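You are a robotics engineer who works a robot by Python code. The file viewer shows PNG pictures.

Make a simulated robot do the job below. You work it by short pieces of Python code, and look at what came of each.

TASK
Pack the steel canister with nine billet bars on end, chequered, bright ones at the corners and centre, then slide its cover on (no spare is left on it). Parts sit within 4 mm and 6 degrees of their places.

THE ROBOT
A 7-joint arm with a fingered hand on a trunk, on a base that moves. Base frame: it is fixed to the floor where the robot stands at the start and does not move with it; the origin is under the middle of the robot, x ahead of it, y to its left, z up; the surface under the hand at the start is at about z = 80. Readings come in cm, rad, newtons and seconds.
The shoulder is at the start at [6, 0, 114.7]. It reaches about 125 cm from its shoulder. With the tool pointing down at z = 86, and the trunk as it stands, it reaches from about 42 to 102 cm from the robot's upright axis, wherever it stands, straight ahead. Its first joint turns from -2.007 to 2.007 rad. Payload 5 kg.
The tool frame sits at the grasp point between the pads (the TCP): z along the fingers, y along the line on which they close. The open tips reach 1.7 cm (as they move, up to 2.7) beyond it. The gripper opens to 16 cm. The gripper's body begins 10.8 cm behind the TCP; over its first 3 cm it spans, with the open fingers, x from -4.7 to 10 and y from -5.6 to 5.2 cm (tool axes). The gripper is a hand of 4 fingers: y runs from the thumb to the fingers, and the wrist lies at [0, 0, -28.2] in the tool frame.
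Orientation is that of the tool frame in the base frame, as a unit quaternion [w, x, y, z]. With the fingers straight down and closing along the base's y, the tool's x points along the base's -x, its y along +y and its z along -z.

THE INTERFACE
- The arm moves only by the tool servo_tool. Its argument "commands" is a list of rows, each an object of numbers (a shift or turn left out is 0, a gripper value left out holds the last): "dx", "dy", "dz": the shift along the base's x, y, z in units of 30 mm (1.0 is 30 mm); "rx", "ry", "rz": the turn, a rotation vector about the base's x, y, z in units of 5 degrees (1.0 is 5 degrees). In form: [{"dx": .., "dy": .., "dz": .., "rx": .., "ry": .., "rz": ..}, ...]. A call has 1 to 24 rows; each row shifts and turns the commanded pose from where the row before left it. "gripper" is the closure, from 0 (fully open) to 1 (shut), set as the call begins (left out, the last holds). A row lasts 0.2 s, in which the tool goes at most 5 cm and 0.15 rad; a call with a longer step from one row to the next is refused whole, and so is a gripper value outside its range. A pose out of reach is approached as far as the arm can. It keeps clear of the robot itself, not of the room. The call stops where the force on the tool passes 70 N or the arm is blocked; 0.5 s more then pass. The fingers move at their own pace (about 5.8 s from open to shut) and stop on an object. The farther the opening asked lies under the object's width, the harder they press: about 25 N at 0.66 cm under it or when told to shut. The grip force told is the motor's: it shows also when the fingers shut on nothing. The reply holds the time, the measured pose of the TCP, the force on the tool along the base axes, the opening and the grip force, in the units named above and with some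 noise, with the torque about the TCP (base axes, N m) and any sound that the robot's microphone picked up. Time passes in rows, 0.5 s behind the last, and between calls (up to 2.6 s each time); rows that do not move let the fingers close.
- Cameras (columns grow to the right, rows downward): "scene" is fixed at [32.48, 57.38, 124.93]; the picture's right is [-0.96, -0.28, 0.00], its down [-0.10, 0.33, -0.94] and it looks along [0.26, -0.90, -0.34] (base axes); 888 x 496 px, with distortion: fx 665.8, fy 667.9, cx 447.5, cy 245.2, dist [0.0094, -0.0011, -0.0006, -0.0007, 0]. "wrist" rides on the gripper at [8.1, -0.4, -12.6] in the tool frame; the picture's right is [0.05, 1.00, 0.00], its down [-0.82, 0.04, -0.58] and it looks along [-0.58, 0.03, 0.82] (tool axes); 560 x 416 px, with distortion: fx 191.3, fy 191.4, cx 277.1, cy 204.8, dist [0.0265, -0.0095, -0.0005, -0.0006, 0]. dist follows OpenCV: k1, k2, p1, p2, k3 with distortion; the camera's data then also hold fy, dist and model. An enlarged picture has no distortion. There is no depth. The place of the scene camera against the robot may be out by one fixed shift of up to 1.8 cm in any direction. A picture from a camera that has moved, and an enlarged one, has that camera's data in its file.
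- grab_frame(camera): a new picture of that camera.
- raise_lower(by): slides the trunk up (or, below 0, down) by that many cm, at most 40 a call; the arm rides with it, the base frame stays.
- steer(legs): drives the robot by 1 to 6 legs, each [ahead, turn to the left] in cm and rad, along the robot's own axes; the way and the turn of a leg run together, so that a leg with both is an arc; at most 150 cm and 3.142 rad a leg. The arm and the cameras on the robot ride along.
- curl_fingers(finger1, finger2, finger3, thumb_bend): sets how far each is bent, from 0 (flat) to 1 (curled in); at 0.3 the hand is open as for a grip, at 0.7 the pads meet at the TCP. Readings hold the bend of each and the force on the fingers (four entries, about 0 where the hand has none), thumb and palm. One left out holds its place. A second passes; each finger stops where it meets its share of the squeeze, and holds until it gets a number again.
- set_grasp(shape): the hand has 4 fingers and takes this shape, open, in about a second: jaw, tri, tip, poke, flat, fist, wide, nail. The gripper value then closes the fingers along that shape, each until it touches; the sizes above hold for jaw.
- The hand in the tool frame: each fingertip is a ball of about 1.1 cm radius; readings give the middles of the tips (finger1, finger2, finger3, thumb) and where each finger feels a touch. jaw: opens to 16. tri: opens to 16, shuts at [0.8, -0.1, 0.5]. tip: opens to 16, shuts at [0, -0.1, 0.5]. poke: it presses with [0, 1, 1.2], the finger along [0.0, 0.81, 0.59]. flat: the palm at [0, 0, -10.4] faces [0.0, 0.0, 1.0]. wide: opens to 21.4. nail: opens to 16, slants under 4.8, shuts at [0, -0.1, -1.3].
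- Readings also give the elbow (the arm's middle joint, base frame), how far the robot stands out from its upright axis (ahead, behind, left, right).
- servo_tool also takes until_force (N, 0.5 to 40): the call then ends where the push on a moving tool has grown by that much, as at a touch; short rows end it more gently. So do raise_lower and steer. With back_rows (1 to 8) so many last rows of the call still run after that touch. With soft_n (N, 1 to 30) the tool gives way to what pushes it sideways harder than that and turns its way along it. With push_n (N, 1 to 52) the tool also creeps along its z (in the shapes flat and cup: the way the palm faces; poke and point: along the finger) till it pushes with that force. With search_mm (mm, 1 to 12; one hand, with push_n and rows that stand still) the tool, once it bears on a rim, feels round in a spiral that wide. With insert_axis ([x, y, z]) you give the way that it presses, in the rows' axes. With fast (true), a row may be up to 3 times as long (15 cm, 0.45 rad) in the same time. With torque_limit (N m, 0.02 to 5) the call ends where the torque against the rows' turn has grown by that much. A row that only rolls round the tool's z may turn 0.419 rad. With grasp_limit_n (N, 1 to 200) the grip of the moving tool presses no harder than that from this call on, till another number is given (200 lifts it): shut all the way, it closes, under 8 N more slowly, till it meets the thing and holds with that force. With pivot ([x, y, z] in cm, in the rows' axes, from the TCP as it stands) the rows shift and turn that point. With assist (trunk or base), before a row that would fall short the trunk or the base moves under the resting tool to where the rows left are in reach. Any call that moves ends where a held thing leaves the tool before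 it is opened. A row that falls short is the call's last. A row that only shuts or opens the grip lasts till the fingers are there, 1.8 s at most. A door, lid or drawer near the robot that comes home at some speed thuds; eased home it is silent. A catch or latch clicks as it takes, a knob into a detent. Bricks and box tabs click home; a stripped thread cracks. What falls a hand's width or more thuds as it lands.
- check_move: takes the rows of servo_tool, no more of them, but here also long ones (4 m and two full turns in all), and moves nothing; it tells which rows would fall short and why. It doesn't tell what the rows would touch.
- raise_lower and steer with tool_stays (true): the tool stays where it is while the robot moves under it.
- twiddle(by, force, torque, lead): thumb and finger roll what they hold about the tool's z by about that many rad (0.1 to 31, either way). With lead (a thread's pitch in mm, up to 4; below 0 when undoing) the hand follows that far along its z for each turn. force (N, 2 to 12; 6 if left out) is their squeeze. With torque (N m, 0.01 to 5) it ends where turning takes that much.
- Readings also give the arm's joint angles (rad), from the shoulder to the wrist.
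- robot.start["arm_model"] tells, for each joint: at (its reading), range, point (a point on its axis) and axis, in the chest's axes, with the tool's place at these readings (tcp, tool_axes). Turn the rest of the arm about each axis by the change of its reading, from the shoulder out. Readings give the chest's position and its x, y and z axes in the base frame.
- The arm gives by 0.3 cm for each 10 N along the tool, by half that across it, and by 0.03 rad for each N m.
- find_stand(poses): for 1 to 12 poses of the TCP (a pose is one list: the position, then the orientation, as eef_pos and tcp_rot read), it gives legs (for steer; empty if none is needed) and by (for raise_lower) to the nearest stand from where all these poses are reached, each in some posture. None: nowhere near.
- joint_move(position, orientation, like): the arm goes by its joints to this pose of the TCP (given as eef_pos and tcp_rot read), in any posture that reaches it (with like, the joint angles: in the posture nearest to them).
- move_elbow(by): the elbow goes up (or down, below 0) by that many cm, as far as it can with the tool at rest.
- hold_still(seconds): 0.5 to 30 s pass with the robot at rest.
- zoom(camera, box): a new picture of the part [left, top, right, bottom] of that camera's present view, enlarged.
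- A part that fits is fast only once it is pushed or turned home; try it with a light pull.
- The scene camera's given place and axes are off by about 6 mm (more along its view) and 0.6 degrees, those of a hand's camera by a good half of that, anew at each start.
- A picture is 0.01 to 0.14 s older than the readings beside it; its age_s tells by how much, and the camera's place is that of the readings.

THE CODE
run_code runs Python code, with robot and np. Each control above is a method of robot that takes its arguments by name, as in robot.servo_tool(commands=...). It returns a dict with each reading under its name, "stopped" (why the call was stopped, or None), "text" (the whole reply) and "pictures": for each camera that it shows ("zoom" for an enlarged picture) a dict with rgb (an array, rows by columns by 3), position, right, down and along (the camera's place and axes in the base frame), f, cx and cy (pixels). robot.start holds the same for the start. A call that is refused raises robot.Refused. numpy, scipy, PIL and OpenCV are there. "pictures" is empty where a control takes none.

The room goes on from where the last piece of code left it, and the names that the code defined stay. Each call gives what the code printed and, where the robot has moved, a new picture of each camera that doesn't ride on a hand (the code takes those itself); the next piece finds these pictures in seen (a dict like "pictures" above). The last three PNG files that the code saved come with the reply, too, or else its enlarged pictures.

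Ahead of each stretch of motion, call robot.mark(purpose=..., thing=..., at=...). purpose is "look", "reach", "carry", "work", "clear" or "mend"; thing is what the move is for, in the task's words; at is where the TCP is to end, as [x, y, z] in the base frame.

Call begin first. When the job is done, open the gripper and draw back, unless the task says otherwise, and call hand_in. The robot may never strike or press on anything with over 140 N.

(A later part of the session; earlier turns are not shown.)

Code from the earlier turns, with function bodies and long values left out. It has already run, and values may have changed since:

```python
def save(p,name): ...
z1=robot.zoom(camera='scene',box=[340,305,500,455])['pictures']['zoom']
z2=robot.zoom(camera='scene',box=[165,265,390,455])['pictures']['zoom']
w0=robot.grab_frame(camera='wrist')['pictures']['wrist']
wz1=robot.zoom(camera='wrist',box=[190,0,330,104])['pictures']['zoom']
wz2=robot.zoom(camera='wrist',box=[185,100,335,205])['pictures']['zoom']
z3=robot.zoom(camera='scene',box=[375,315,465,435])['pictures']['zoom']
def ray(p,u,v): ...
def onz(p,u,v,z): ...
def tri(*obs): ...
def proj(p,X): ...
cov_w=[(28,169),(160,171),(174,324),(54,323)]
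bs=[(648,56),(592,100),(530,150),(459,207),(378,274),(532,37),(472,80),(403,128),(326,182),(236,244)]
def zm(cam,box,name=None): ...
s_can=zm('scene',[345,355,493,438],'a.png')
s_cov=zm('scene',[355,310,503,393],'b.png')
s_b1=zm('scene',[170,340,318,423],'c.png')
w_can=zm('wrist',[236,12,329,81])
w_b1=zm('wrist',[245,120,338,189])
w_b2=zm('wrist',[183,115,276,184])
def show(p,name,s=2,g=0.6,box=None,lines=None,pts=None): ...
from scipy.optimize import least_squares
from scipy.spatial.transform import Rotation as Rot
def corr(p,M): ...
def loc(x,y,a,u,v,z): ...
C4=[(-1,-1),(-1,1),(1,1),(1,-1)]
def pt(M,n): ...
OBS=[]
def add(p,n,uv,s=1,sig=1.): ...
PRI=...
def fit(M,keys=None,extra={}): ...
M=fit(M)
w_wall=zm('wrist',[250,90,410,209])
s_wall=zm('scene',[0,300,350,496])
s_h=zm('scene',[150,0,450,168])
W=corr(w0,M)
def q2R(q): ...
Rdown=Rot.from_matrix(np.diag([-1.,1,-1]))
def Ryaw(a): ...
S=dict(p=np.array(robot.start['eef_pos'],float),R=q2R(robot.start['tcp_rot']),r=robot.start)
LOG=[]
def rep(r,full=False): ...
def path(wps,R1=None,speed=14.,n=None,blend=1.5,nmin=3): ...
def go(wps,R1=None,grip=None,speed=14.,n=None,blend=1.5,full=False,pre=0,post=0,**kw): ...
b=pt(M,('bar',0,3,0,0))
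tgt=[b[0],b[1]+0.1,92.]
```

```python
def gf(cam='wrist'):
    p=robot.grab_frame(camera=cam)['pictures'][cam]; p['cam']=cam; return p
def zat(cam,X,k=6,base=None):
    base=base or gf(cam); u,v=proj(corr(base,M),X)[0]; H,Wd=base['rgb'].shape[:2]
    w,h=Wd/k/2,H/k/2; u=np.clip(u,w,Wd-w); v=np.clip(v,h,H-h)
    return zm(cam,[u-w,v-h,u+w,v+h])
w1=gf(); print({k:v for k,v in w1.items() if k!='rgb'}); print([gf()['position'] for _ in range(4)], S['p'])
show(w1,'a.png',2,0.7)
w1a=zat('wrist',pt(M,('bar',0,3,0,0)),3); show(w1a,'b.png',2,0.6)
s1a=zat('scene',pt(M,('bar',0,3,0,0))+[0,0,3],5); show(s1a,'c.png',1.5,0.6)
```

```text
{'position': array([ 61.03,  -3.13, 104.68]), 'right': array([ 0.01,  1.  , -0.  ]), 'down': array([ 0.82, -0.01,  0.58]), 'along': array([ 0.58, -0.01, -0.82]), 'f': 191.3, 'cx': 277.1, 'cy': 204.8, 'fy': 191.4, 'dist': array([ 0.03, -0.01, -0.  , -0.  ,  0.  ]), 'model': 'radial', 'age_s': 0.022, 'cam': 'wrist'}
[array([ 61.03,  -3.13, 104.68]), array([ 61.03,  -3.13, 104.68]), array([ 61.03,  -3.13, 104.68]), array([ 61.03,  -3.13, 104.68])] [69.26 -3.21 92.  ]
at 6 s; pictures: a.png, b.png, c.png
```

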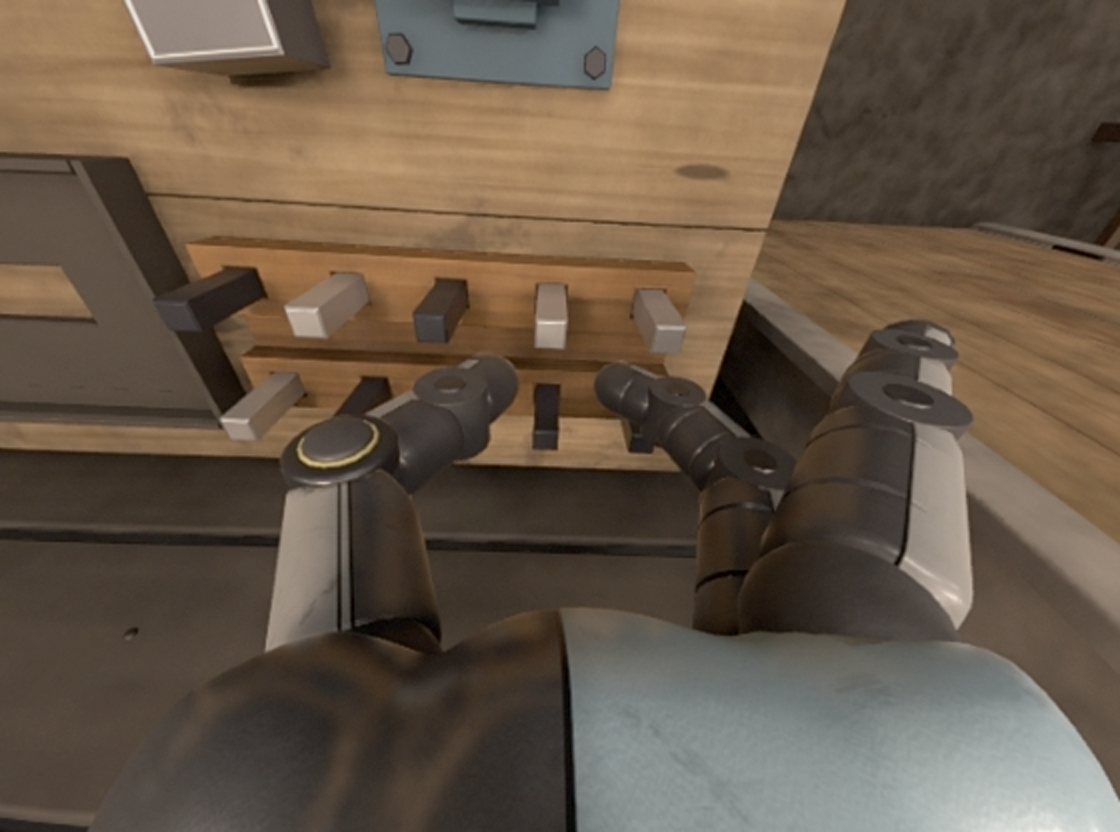

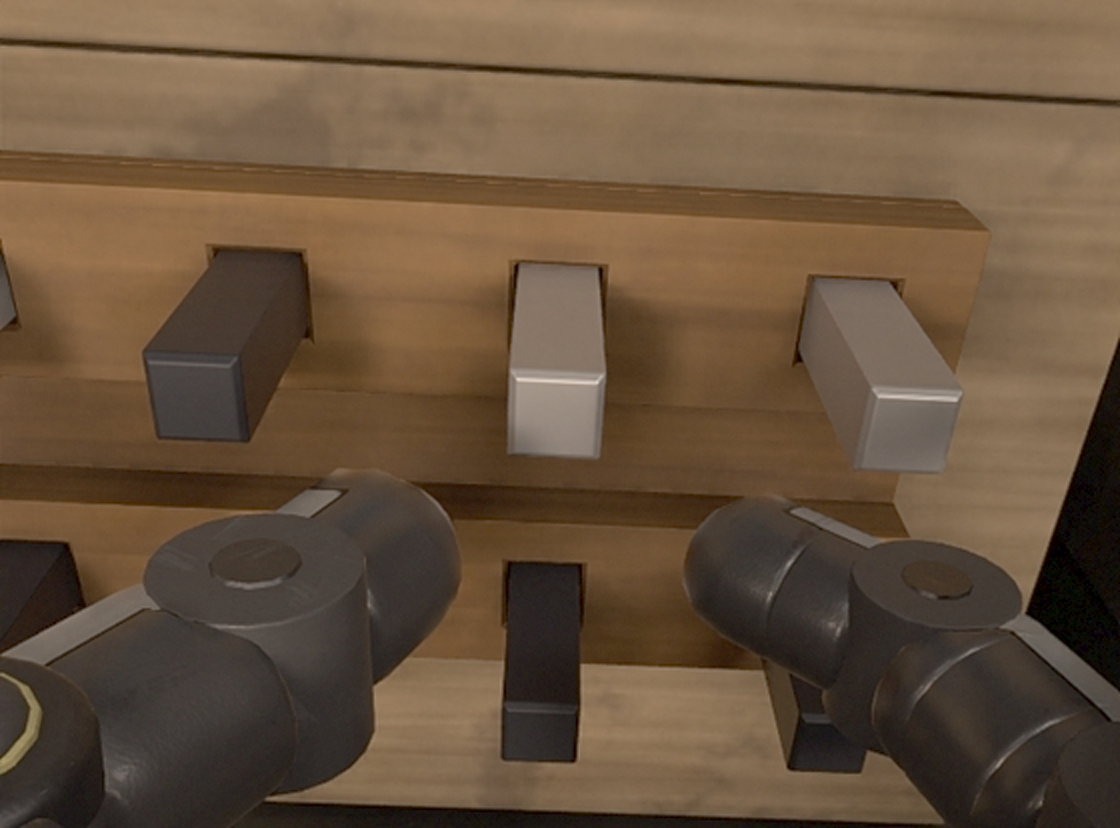

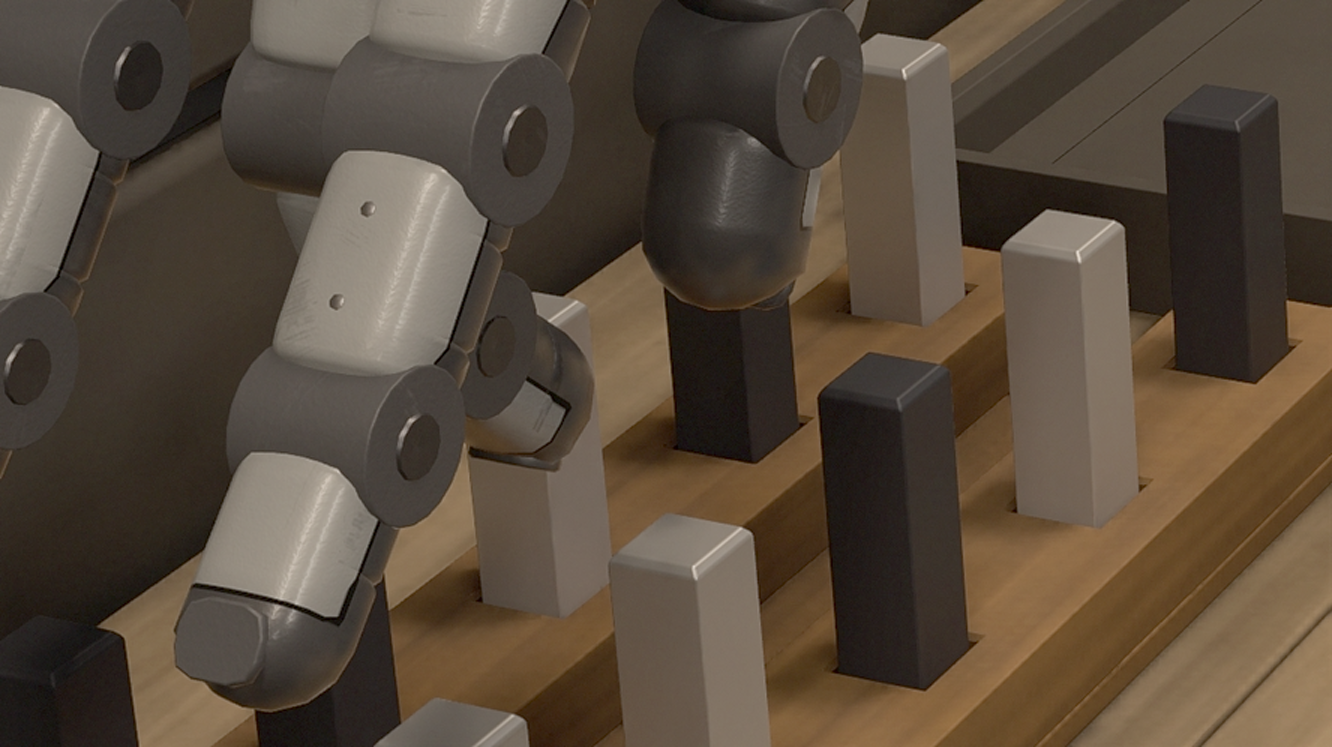

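```python
for (r_,i),uvs in {(0,2):[(143,351),(241,355),(250,442),(157,439)],(0,3):[(509,371),(607,374),(601,460),(507,457)],(0,4):[(871,388),(964,391),(943,473),(852,470)],(1,3):[(503,703),(580,705),(577,763),(501,761)]}.items():
    for c,uv in zip(C4,uvs): add(w1a,('bar',r_,i,*c),uv,2)
add(w1a,('rack',-1,1),(990,232),2);add(w1a,('rackb',-1,1),(957,201),2)
add(w1,('cov',1,-1),(154,65),2,1);add(w1,('cov',1,1),(283,54),2,1);add(w1,('covb',1,1),(329,67),2,1)
add(w1,('rack',-1,-1),(185,245),2,1);add(w1,('rackb',-1,-1),(218,236),2,1)
M.pop('ph',None)
M=fit(M)
A=corr(w1a,M);B=corr(s1a,M)
def tool(X,r=None):
    r=r or S['r']; return q2R(r['tcp_rot']).inv().apply(np.array(X)-r['eef_pos'])
def world(X,r=None):
    r=r or S['r']; return q2R(r['tcp_rot']).apply(np.array(X))+r['eef_pos']
for a,b_ in [((937,579),(497,344)),((255,561),(823,89))]:
    X,e=tri((A,a[0]/2,a[1]/2),(B,b_[0]/1.5,b_[1]/1.5));print(tool(X),e)
def ballpts(p,c,rad=1.1):
    d=c-p['position'];d/=np.linalg.norm(d);u=np.cross(d,[0,0,1.]);u/=np.linalg.norm(u);v=np.cross(d,u)
    return proj(p,np.array([c+rad*(u*np.cos(t)+v*np.sin(t)) for t in np.linspace(0,6.28,30)]))
for p,nm,s in ((A,'a.png',2),(B,'b.png',1.5)):
    show(p,nm,s,pts=np.vstack([ballpts(p,world(t)) for t in S['r']['fingertips']]))
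P=corr(s_h,M);show(P,'c.png',1.5,pts=np.vstack([ballpts(P,world(t,robot.start)) for t in robot.start['fingertips']]))
```

```text
rms 0.6882665431862853
s0=0.419±0.486, s1=0.739±0.347, s2=0.960±0.330, s3=0.001±0.002, s4=0.004±0.005, s5=-0.003±0.002, w0=0.057±0.287, w1=-0.052±0.284, w2=-0.120±0.314, w3=-0.001±0.001, w4=0.002±0.002, w5=0.009±0.005, cx=53.461±0.275, cy=-5.299±0.294, ca=-0.067±0.005, ch=2.736±0.008, cz=83.924±0.324, ci=2.423±0.014, cc=0.371±0.029, cf=80.614±0.326, pz=80.220±0.326, vx=55.601±0.270, vy=-16.678±0.295, va=0.036±0.006, vh=2.724±0.011, vz=83.664±0.326, tz=79.595±0.329, rx=72.042±0.272, ry=-9.532±0.286, ra=-0.067±0.005, rp=5.941±0.011, rq=6.932±0.017, rz=81.891±0.324, rl=14.323±0.028, rw=5.445±0.017, bh=0.779±0.004, bz=87.034±0.322
('covb', -1, -1) scene [-0.02 -2.15]
('bar', 0, 3, -1, -1) wrist [ 1.48 -2.05]
[ 0.74  4.54 -0.64] [0.0, 0.0]
[ 0.98 -3.73 -1.17] [0.0, 0.0]
at 6 s; pictures: a.png, b.png, c.png
```

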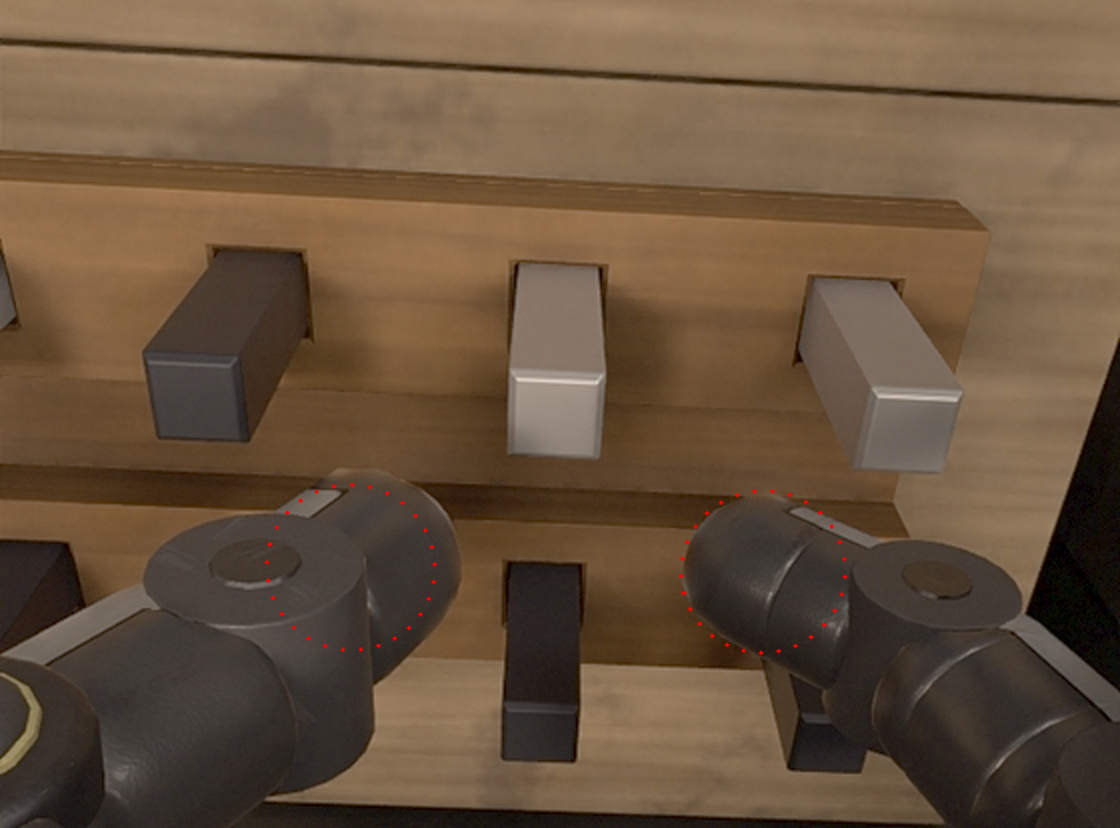

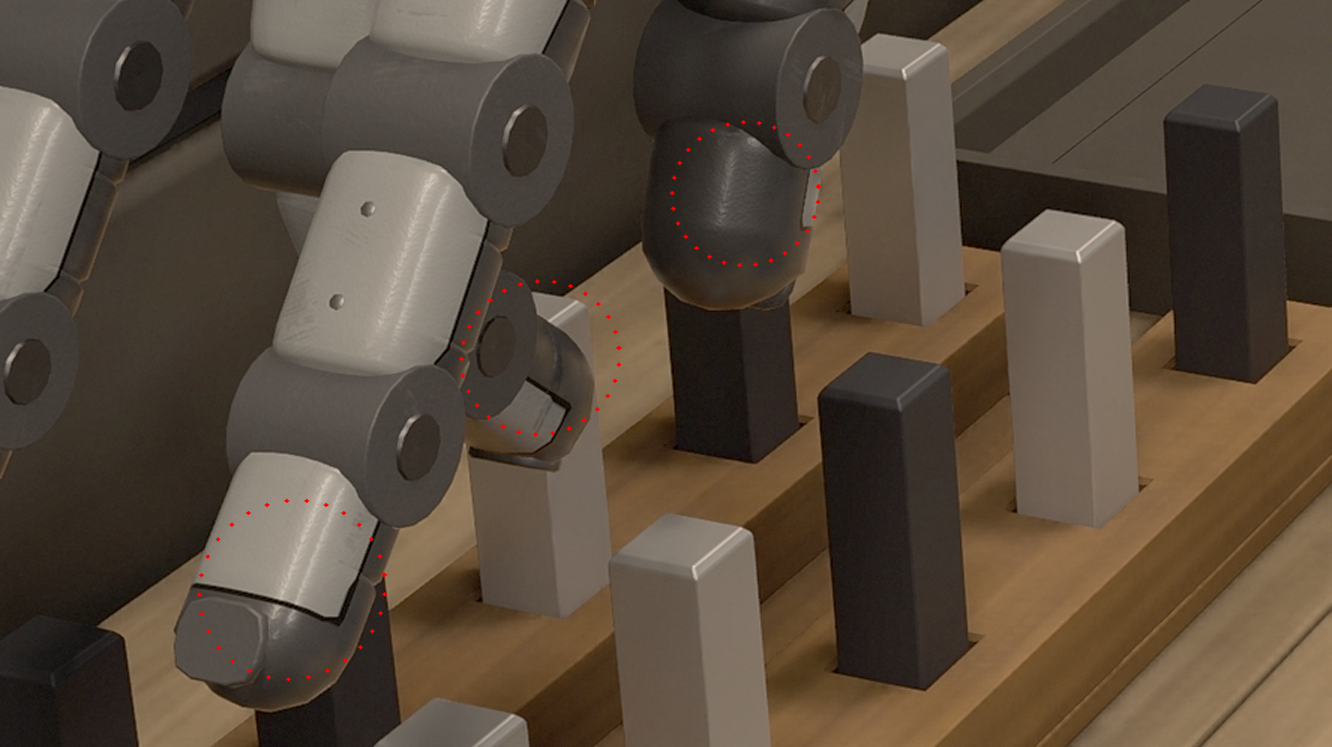

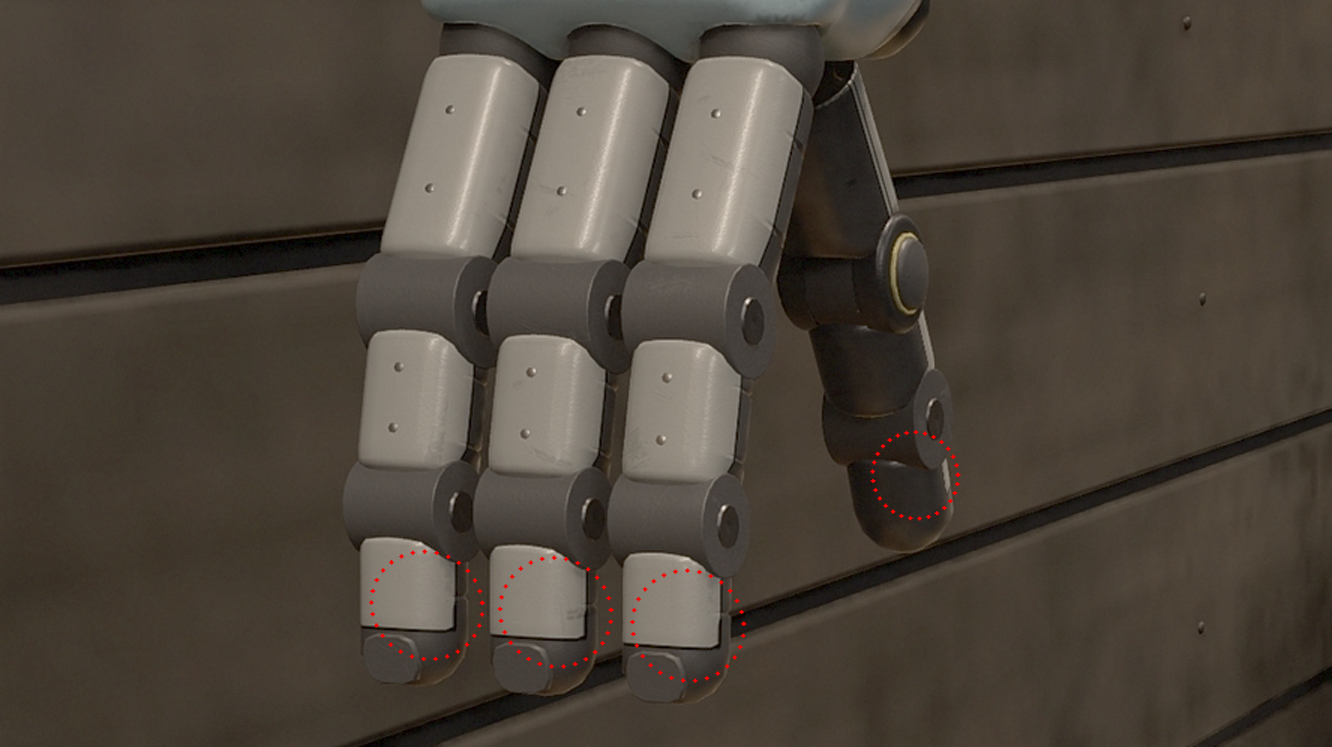

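```python
r1=S['r']; SIL=[]
def sil(p,r,i,uvs,s):
    for uv in uvs: SIL.append([p,world(r['fingertips'][i],r),'rt' if i==3 else 'rf',(np.array(uv,float)+.5)/s-.5])
sil(w1a,r1,3,[(461,565),(455,530),(440,503),(415,482),(385,471),(457,595)],2)
sil(w1a,r1,1,[(684,575),(690,545),(705,520),(728,503),(755,495),(690,603)],2)
sil(s1a,r1,3,[(642,235),(650,265),(670,291),(700,307),(730,310),(765,300)],1.5)
sil(s1a,r1,1,[(594,385),(587,420),(570,450)],1.5)
sil(s1a,r1,0,[(270,709),(310,700),(343,672),(360,635)],1.5)
sil(s_h,robot.start,3,[(849,495),(857,525),(878,546),(905,551),(930,543)],1.5)
sil(s_h,robot.start,0,[(728,650),(720,678),(700,697),(675,703)],1.5)
sil(s_h,robot.start,1,[(596,645),(588,670),(568,689),(545,695)],1.5)
sil(s_h,robot.start,2,[(467,635),(459,662),(440,679),(415,685)],1.5)
M.update(rf=1.1,rt=1.3); PRI.update(rf=(1.1,.03),rt=(1.3,.03))
def fit(M,keys=None,extra={}):
    keys=keys or list(M)
    def res(x):
        m={**M,**dict(zip(keys,x))}; cc={}; r=[]
        def C(p):
            if id(p) not in cc: cc[id(p)]=corr(p,m)
            return cc[id(p)]
        for p,n,uv,sig in OBS: r+=list((proj(C(p),pt(m,n))[0]-uv)/sig)
        for p,c,k,uv in SIL:
            o,d=ray(C(p),*uv); r.append((np.linalg.norm(np.cross(c-o,d))-m[k])/0.06)
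        r+=[(m[k]-a)/b for k,(a,b) in {**PRI,**extra}.items()]
        return np.array(r)
    s=least_squares(res,[M[k] for k in keys],loss='soft_l1')
    sd=np.sqrt(np.diag(np.linalg.pinv(s.jac.T@s.jac)))
    print('rms',np.sqrt(np.mean(s.fun**2)))
    print(', '.join(f'{k}={v:.3f}±{e:.3f}' for k,v,e in zip(keys,s.x,sd)))
    for i,o in enumerate(OBS):
        if np.abs(s.fun[2*i:2*i+2]).max()>2: print(o[1],o[0]['cam'],s.fun[2*i:2*i+2])
    print('sil',s.fun[2*len(OBS):2*len(OBS)+len(SIL)]*.06)
    return {**M,**dict(zip(keys,s.x))}
M=fit(M)
A=corr(w1a,M);B=corr(s1a,M)
for a,b_ in [((937,579),(497,344)),((255,561),(823,89))]:
    X,e=tri((A,a[0]/2,a[1]/2),(B,b_[0]/1.5,b_[1]/1.5));print(tool(X),e)
w1b=zat('wrist',pt(M,('bar',0,3,0,0))-[0,0,1.5],6)
show(w1b,'a.png',2,0.7)
show(B,'b.png',1.5,pts=np.vstack([ballpts(B,world(t),1.3 if i==3 else 1.1) for i,t in enumerate(S['r']['fingertips'])]))
print(pt(M,('bar',0,3,0,0)))
```

```text
rms 0.6918664507370298
s0=0.808±0.181, s1=0.314±0.129, s2=0.569±0.109, s3=0.003±0.002, s4=0.004±0.002, s5=-0.002±0.001, w0=-0.043±0.037, w1=0.008±0.030, w2=-0.820±0.049, w3=-0.001±0.001, w4=0.003±0.001, w5=0.009±0.003, cx=53.099±0.033, cy=-5.387±0.063, ca=-0.067±0.003, ch=2.742±0.007, cz=84.446±0.047, ci=2.428±0.014, cc=0.367±0.029, cf=81.136±0.055, pz=80.733±0.052, vx=55.241±0.051, vy=-16.785±0.069, va=0.035±0.005, vh=2.730±0.011, vz=84.204±0.055, tz=80.119±0.070, rx=71.716±0.038, ry=-9.622±0.036, ra=-0.068±0.003, rp=5.952±0.009, rq=6.946±0.015, rz=82.424±0.046, rl=14.352±0.023, rw=5.459±0.016, bh=0.781±0.004, bz=87.574±0.039, rf=1.071±0.027, rt=1.321±0.023
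('bar', 0, 3, -1, -1) wrist [ 1.64 -2.02]
sil [-0.02  0.    0.02  0.03  0.02 -0.01 -0.   -0.02 -0.02 -0.02 -0.01  0.01 -0.05 -0.04 -0.02 -0.01 -0.02 -0.02 -0.04 -0.04  0.05 -0.04 -0.02 -0.01  0.    0.05
  0.04  0.06  0.03  0.02  0.03 -0.02 -0.05 -0.07  0.02  0.03  0.05  0.05 -0.   -0.    0.    0.01]
[ 1.07  4.46 -1.19] [0.0, 0.0]
[ 1.3  -3.85 -1.72] [0.0, 0.0]
[68.65 -3.45 87.47]
at 6 s; pictures: a.png, b.png
```

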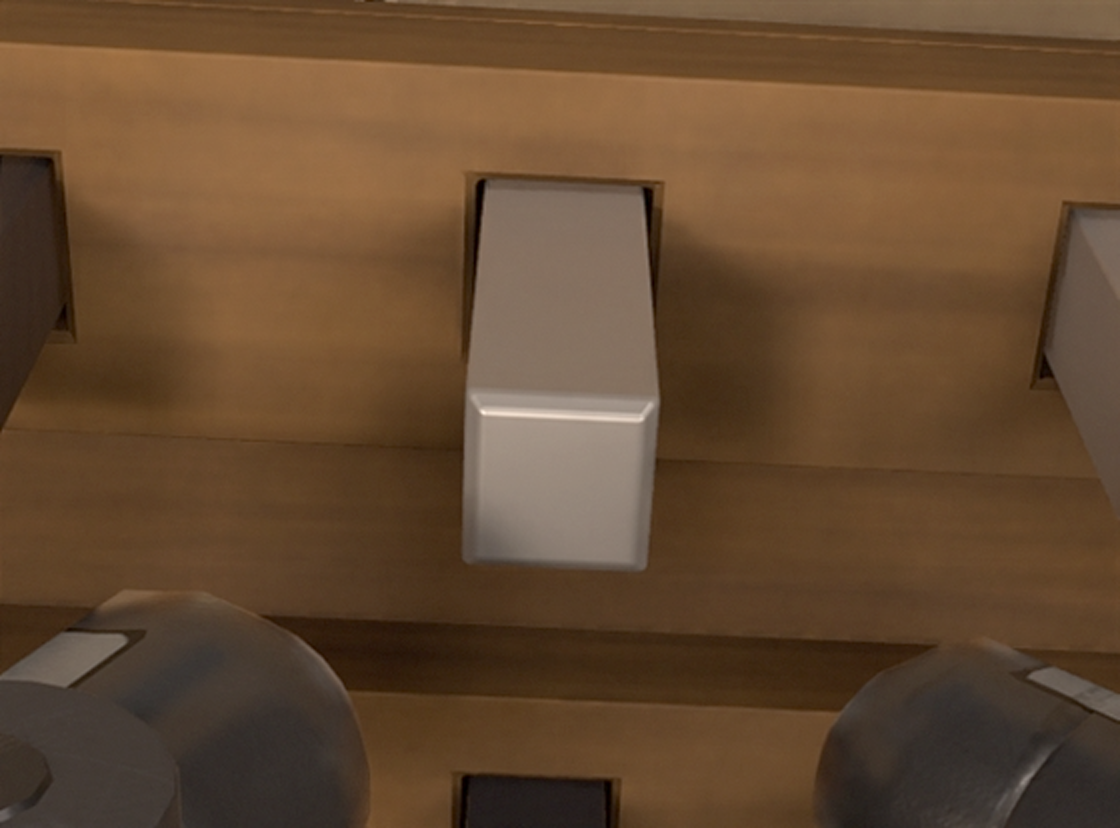

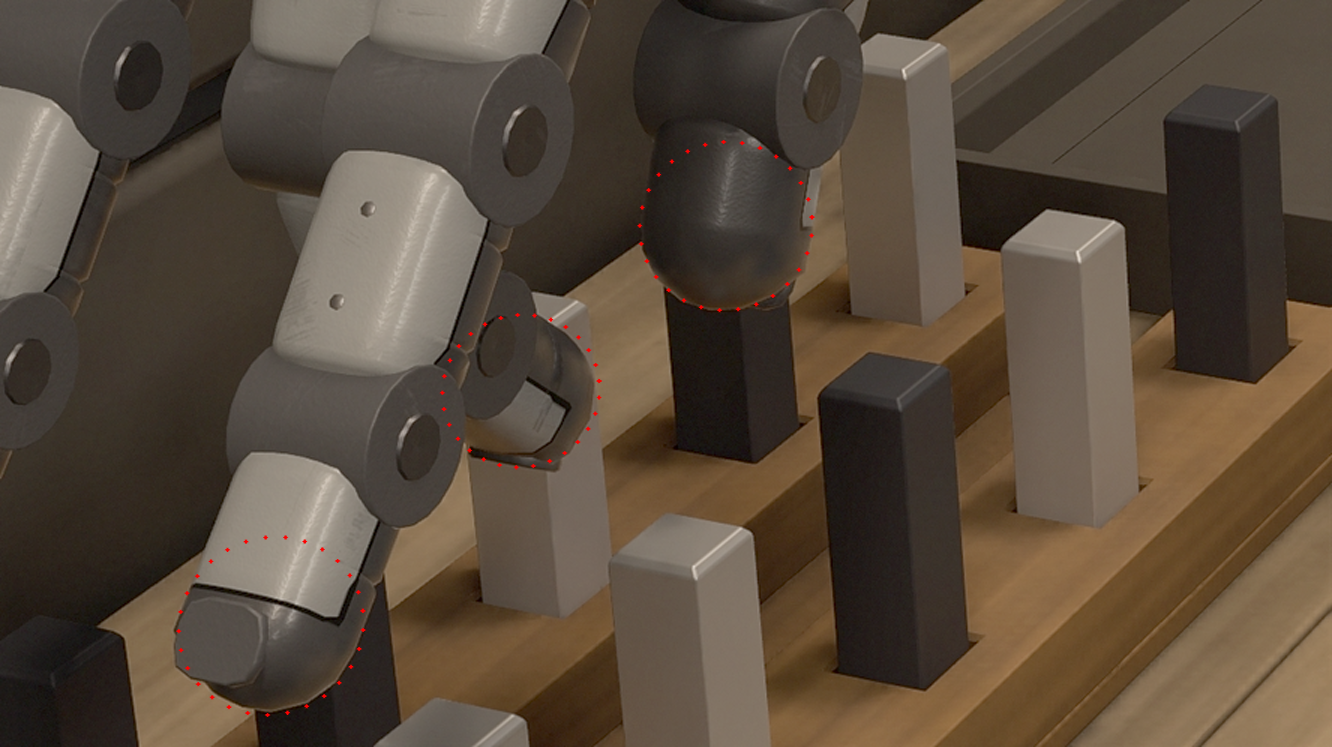

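```python
YAW=-0.067
def Rg(yaw=YAW,roll=0.05,pitch=0.): return Rot.from_rotvec([0,0,yaw])*Rot.from_rotvec([roll,pitch,0])*Rdown
GT=np.array([0,-0.035,0.51])
def sync(): S['p']=np.array(S['r']['eef_pos'],float); S['R']=q2R(S['r']['tcp_rot'])
def tcp_for(G,R): return np.array(G)-R.apply(GT)
b=pt(M,('bar',0,3,0,0)); G=np.array([b[0],b[1],M['bz']-0.55]); T=tcp_for(G,Rg())
sync()
robot.mark(purpose='reach',thing='bright billet bar',at=T.tolist())
r=go([T+[0,0,2.2],T],Rg(),grip=0.83,n=7)
print(G,world(GT))
w2=zat('wrist',G,4); s2=zat('scene',G,6)
show(w2,'a.png',2,0.6);show(s2,'b.png',1.3,0.6)
```

```text
t 7.7 stop None cmd [68.65 -3.44 87.54] pos [68.81, -3.36, 87.56] rot(mrad) [ 48.   0. -62.] F [0.7, 0.0, -0.3] w 2.77 g 0.1 ff [0.0, 0.0, 0.0, 0.1, 0.1, 0.1] tips [0.0, 2.35, 0.66] [0.02, -2.58, 0.4]
    joints allow a turn about the tool's z of: [5.411, -2.269]
[68.65 -3.45 87.02] [68.81 -3.37 87.05]
at 8 s; pictures: scene, a.png, b.png
```

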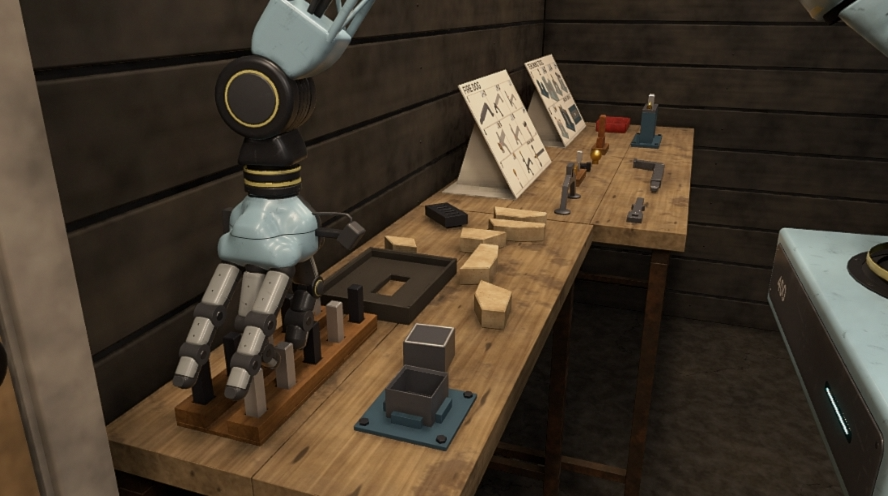

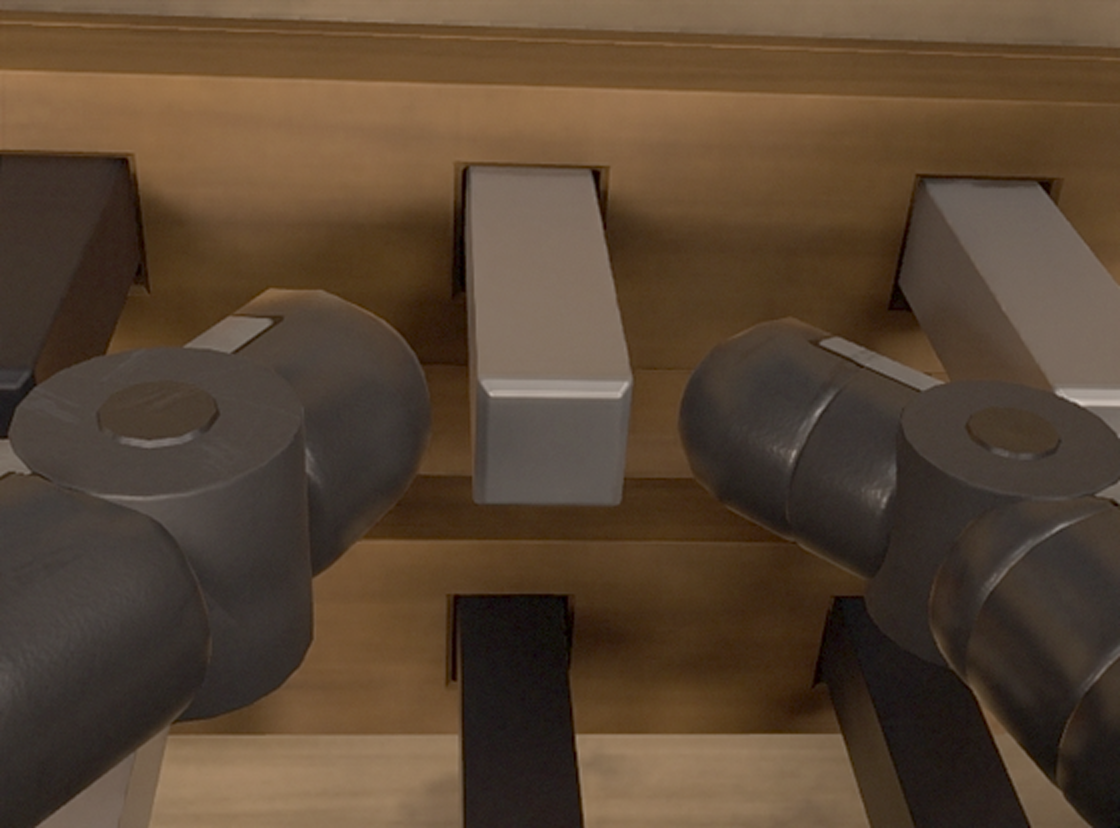

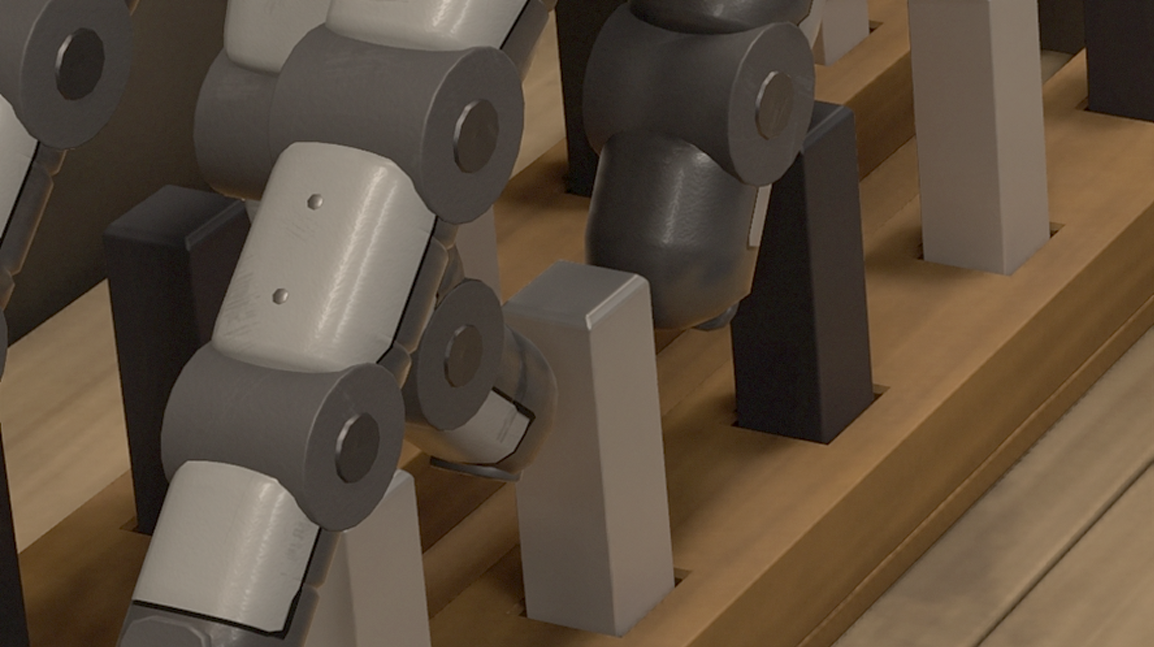

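```python
for c,uv in zip(C4,[(477,378),(633,381),(622,506),(472,504)]): add(w2,('bar',0,3,*c),uv,2,2)
r=go([S['p']+[-0.13,-0.06,0]],grip=1.0,n=1,post=3,grasp_limit_n=10,full=True)
print(G,world(GT))
w3=zat('wrist',G,4); s3=zat('scene',G,6)
show(w3,'a.png',2,0.6);show(s3,'b.png',1.3,0.6)
```

```text
time: 9.0
eef_pos: [68.72, -3.48, 87.4]
tcp_rot: [0.0, 0.031, 0.999, 0.024]
wrist_force: [0.2, 0.3, 0.2]
mean force: [-0.13, 0.18, 0.22]
wrist_torque: [0.02, 0.0, 0.0]
width: 1.3
grasp_force: 9.7
shape: tip
bend: [0.07, 0.68, 0.07, 0.66]
finger forces: [0.0, 7.2, 0.0, 0.0, 6.9, 0.0]
fingertips: [[2.98, 11.83, -1.0], [0.02, 1.51, 0.62], [-3.04, 11.76, -0.99], [-0.03, -1.99, 0.42]]
touch: [-, [0.05, 0.71, 0.59], -, [0.04, -0.9, 0.33]]
joint angles: [0.33, 0.677, 0.323, 1.906, -0.272, 0.602, -1.356]
elbow: [39.14, -9.79, 150.95]
joints allow a turn about the tool's z of: [5.411, -2.269]
trunk travel left (down, up): [-50.2, 48.8]
robot x, y, heading: [0.15, 0.21, -0.001]
stands out: [74.6, 31.0, 35.0, 35.0]
chest position: [0.1, 0.08, 114.57]
chest axes: [[1.0, 0.0, -0.0002], [0.0, 1.0, 0.0], [0.0002, 0.0, 1.0]]
[68.65 -3.45 87.02] [68.72 -3.49 86.89]
at 9 s; pictures: scene, a.png, b.png
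```

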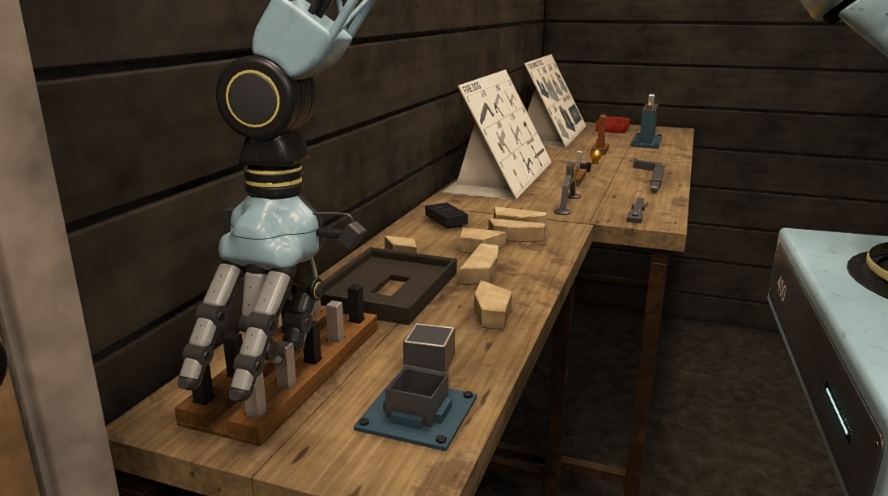

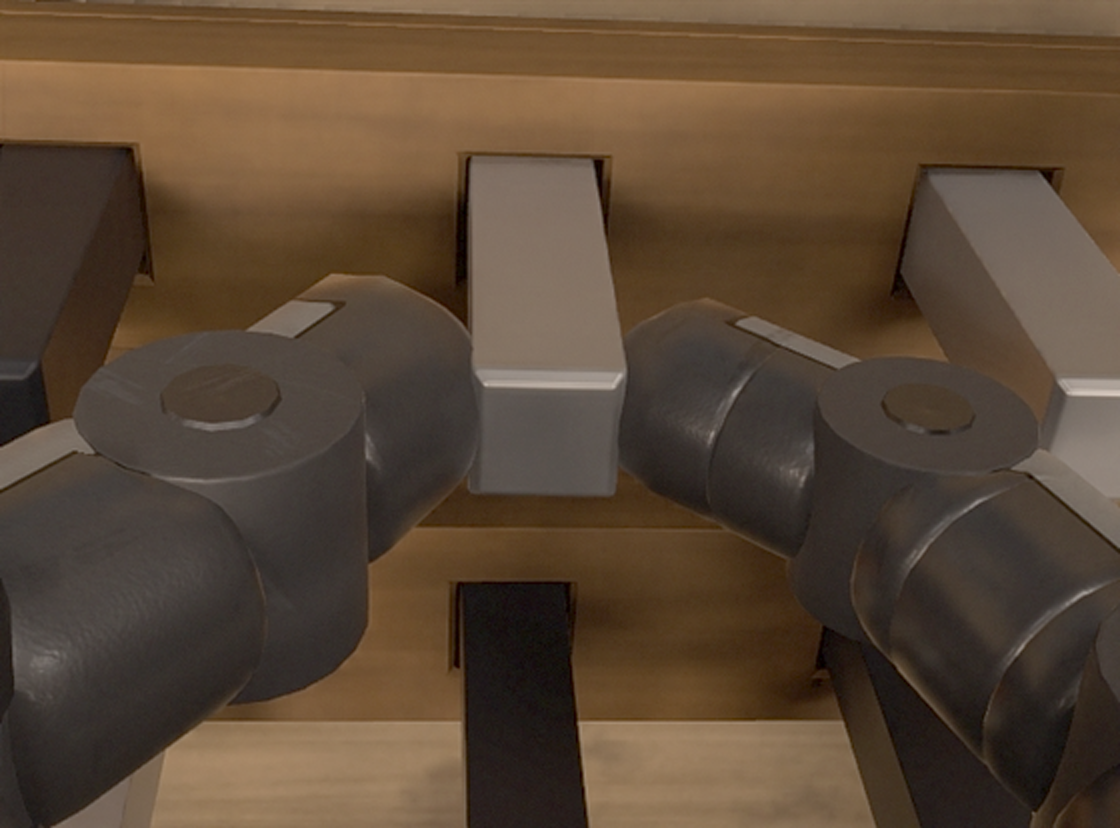

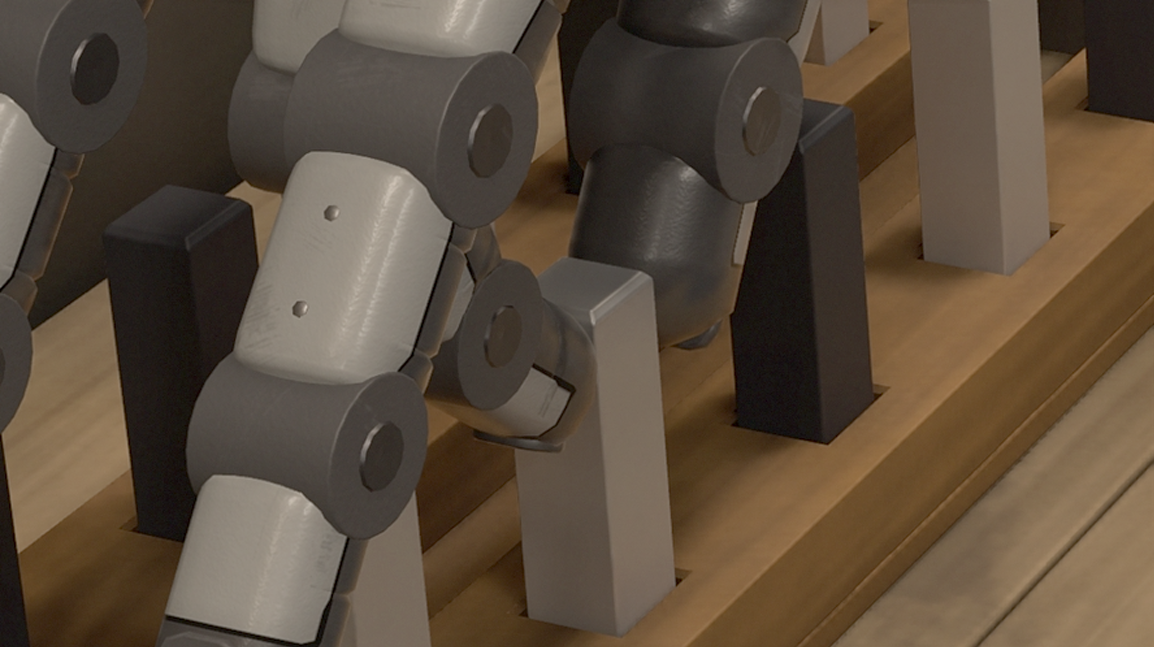

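```python
S['p']=np.array([68.66,-3.54,87.46]); S['R']=Rg()*q2R(r1['tcp_rot']).inv()*Ryaw(-0.063)
robot.start["joints allow a turn about the tool's z of"]=0
GT=np.array([0,-0.12,0.51])
def canpt(u,v,z): return loc(M['cx'],M['cy'],M['ca'],u,v,z)
T=tcp_for(canpt(1.4,-1.4,85.0+6.35),Rg())
robot.mark(purpose='carry',thing='bright billet bar',at=tcp_for(canpt(1.63,-1.63,87.5),Rg()).tolist())
p0=S['p'].copy()
r=go([p0+[0,0,5.5],T+[0,0,1.0],T],Rg(),speed=12,blend=2.5)
w4=zat('wrist',canpt(0.3,0,85.5),3.5); s4=zat('scene',canpt(0,0,85.3),5)
show(w4,'a.png',2,0.6);show(s4,'b.png',1.5,0.6)
```

```text
t 12.2 stop None cmd [54.41 -6.78 91.87] pos [54.24, -6.7, 91.83] rot(mrad) [ 50.  -2. -62.] F [0.0, 1.3, -1.0] w 1.18 g 9.8 ff [0.0, 8.4, 0.0, 0.1, 8.6, 0.0] tips [0.02, 1.51, 0.62] [-0.03, -1.99, 0.42]
    touch: [-, [0.05, 0.71, 0.59], -, [0.01, -0.95, 0.47]]
at 12 s; pictures: scene, a.png, b.png
```

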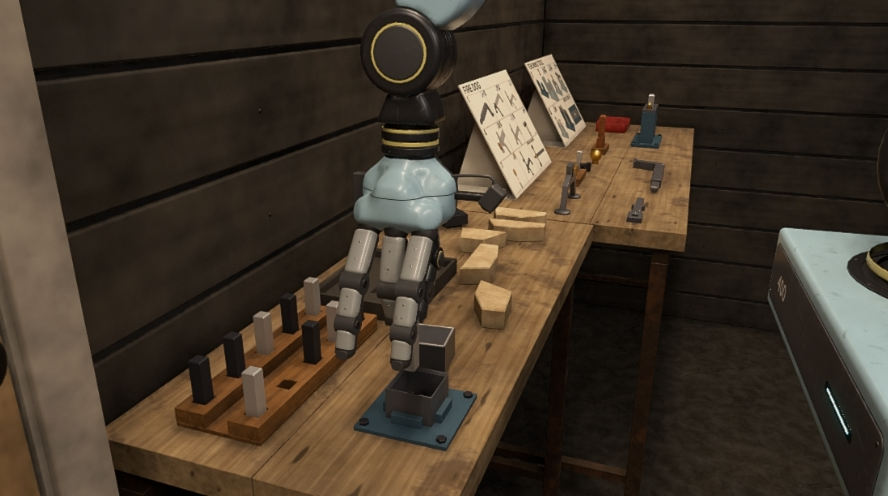

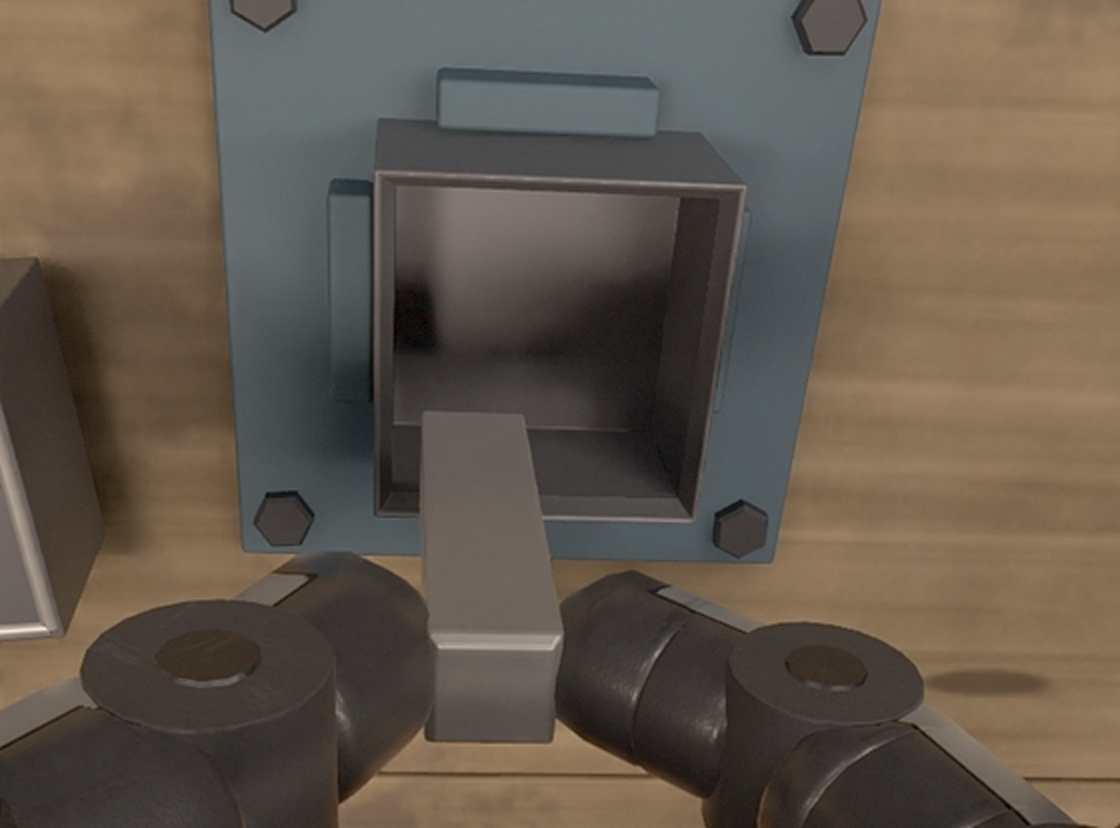

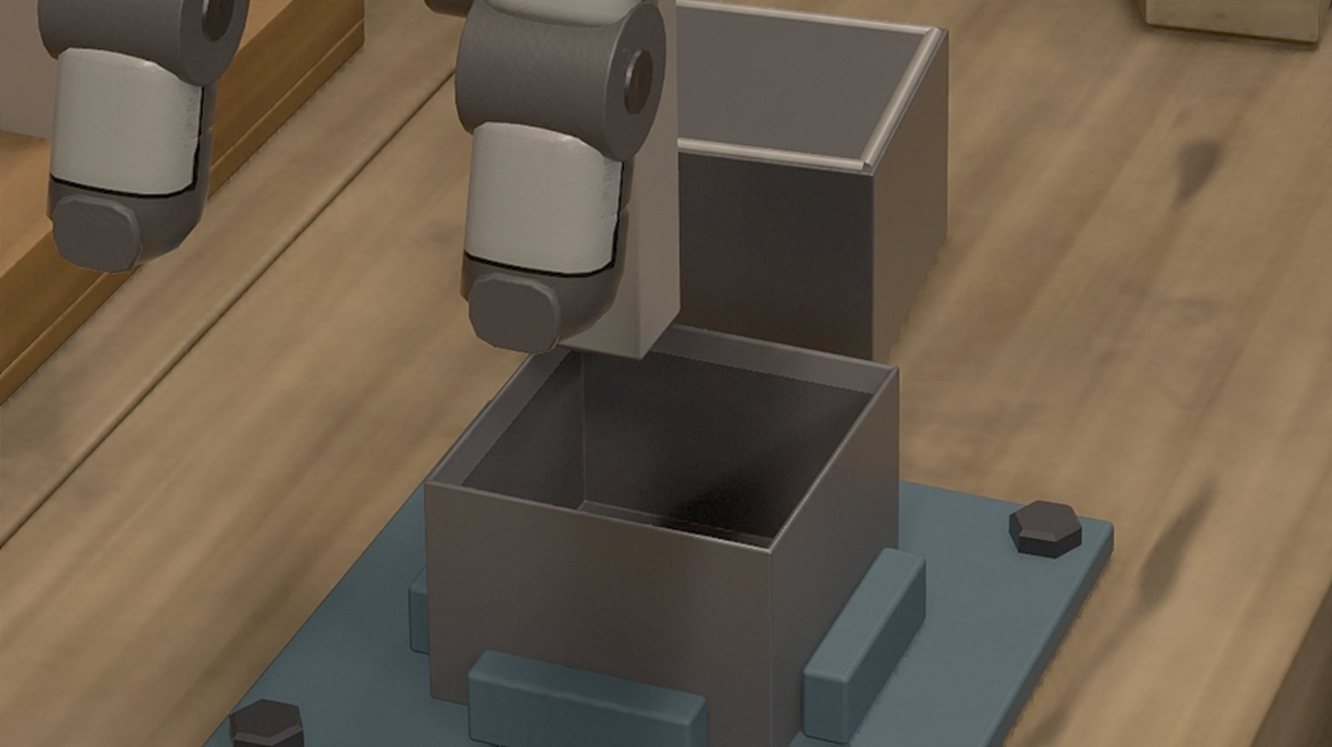

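```python
_pt=pt
def pt(M,n):
    if n[0]=='h':
        Rb=Rot.from_rotvec([0,0,M['ca']])*Rot.from_rotvec([M['h3'],M['h4'],M['h5']])
        return loc(M['cx'],M['cy'],M['ca'],M['h0'],M['h1'],M['h2'])+Rb.apply([n[1]*M['bh'],n[2]*M['bh'],0.1 if n[3]==0 else M['bl']-0.1])
    return _pt(M,n)
M.update(h0=1.3,h1=-1.3,h2=85.,h3=0,h4=0,h5=0,bl=7.)
for c,uv in zip(C4,[(373,169),(747,185),(696,522),(374,516)]): add(w4,('rim',*c),uv,2,.7)
add(w4,('foot',-1,-1),(377,118),2,.7);add(w4,('foot',-1,1),(701,132),2,.7);add(w4,('in',1,1),(678,497),2,.7);add(w4,('in',1,-1),(391,491),2,.7);add(w4,('floor',1,1),(650,431),2,1);add(w4,('floor',1,-1),(393,424),2,.7)
for c,uv in zip(C4[:3],[(900,367),(772,550),(424,483)]): add(s4,('rim',*c),uv,1.5)
for c,uv in zip(C4,[(427,631),(563,634),(554,743),(424,741)]): add(w4,('h',*c,1),uv,2,.7)
add(w4,('h',-1,-1,0),(422,411),2,.7);add(w4,('h',-1,1,0),(525,414),2,.7)
add(s4,('h',-1,-1,0),(680,309),1.5);add(s4,('h',-1,1,0),(641,358),1.5)
M=fit(M)
w4b=zat('wrist',canpt(0.,0,84),5); s4b=zat('scene',canpt(0,0,85),6)
show(w4b,'a.png',2,0.5);show(s4b,'b.png',4,0.5,box=[230,100,530,300])
```

```text
rms 0.8829931709925156
s0=1.109±0.119, s1=0.338±0.129, s2=0.245±0.072, s3=0.003±0.002, s4=0.001±0.002, s5=-0.002±0.001, w0=-0.050±0.033, w1=0.040±0.027, w2=-0.863±0.048, w3=-0.001±0.001, w4=0.002±0.001, w5=0.005±0.001, cx=53.067±0.029, cy=-5.532±0.033, ca=-0.064±0.002, ch=2.765±0.006, cz=84.265±0.039, ci=2.448±0.013, cc=0.372±0.027, cf=80.926±0.047, pz=80.526±0.043, vx=55.258±0.038, vy=-16.979±0.049, va=0.037±0.004, vh=2.750±0.011, vz=84.033±0.049, tz=79.973±0.064, rx=71.810±0.030, ry=-9.695±0.036, ra=-0.064±0.001, rp=5.984±0.007, rq=6.978±0.014, rz=82.291±0.044, rl=14.435±0.021, rw=5.493±0.016, bh=0.787±0.003, bz=87.464±0.037, rf=1.087±0.022, rt=1.315±0.022, h0=1.353±0.019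, h1=-1.189±0.025, h2=84.951±0.043, h3=0.004±0.004, h4=0.006±0.009, h5=0.001±0.009, bl=6.857±0.093
('covb', -1, -1) scene [ 0.01 -3.02]
('bar', 1, 4, -1, 1) scene [2.02 0.97]
('bar', 0, 3, -1, -1) wrist [ 2.13 -3.  ]
('bar', 0, 3, -1, 1) wrist [ 1.52 -3.08]
('bar', 0, 3, 1, 1) wrist [ 1.18 -2.72]
('bar', 0, 3, 1, -1) wrist [ 2.39 -2.63]
('rim', -1, 1) scene [-0.68  2.25]
sil [-0.03 -0.02 -0.01 -0.01 -0.01 -0.01 -0.01 -0.03 -0.03 -0.04 -0.03  0.01 -0.03 -0.    0.03  0.05  0.05  0.04 -0.06 -0.03  0.08  0.03  0.05  0.03  0.01  0.02
 -0.01  0.01 -0.    0.01  0.08  0.01 -0.06 -0.11  0.05  0.03  0.03  0.01  0.   -0.02 -0.03 -0.04]
at 12 s; pictures: a.png, b.png
```

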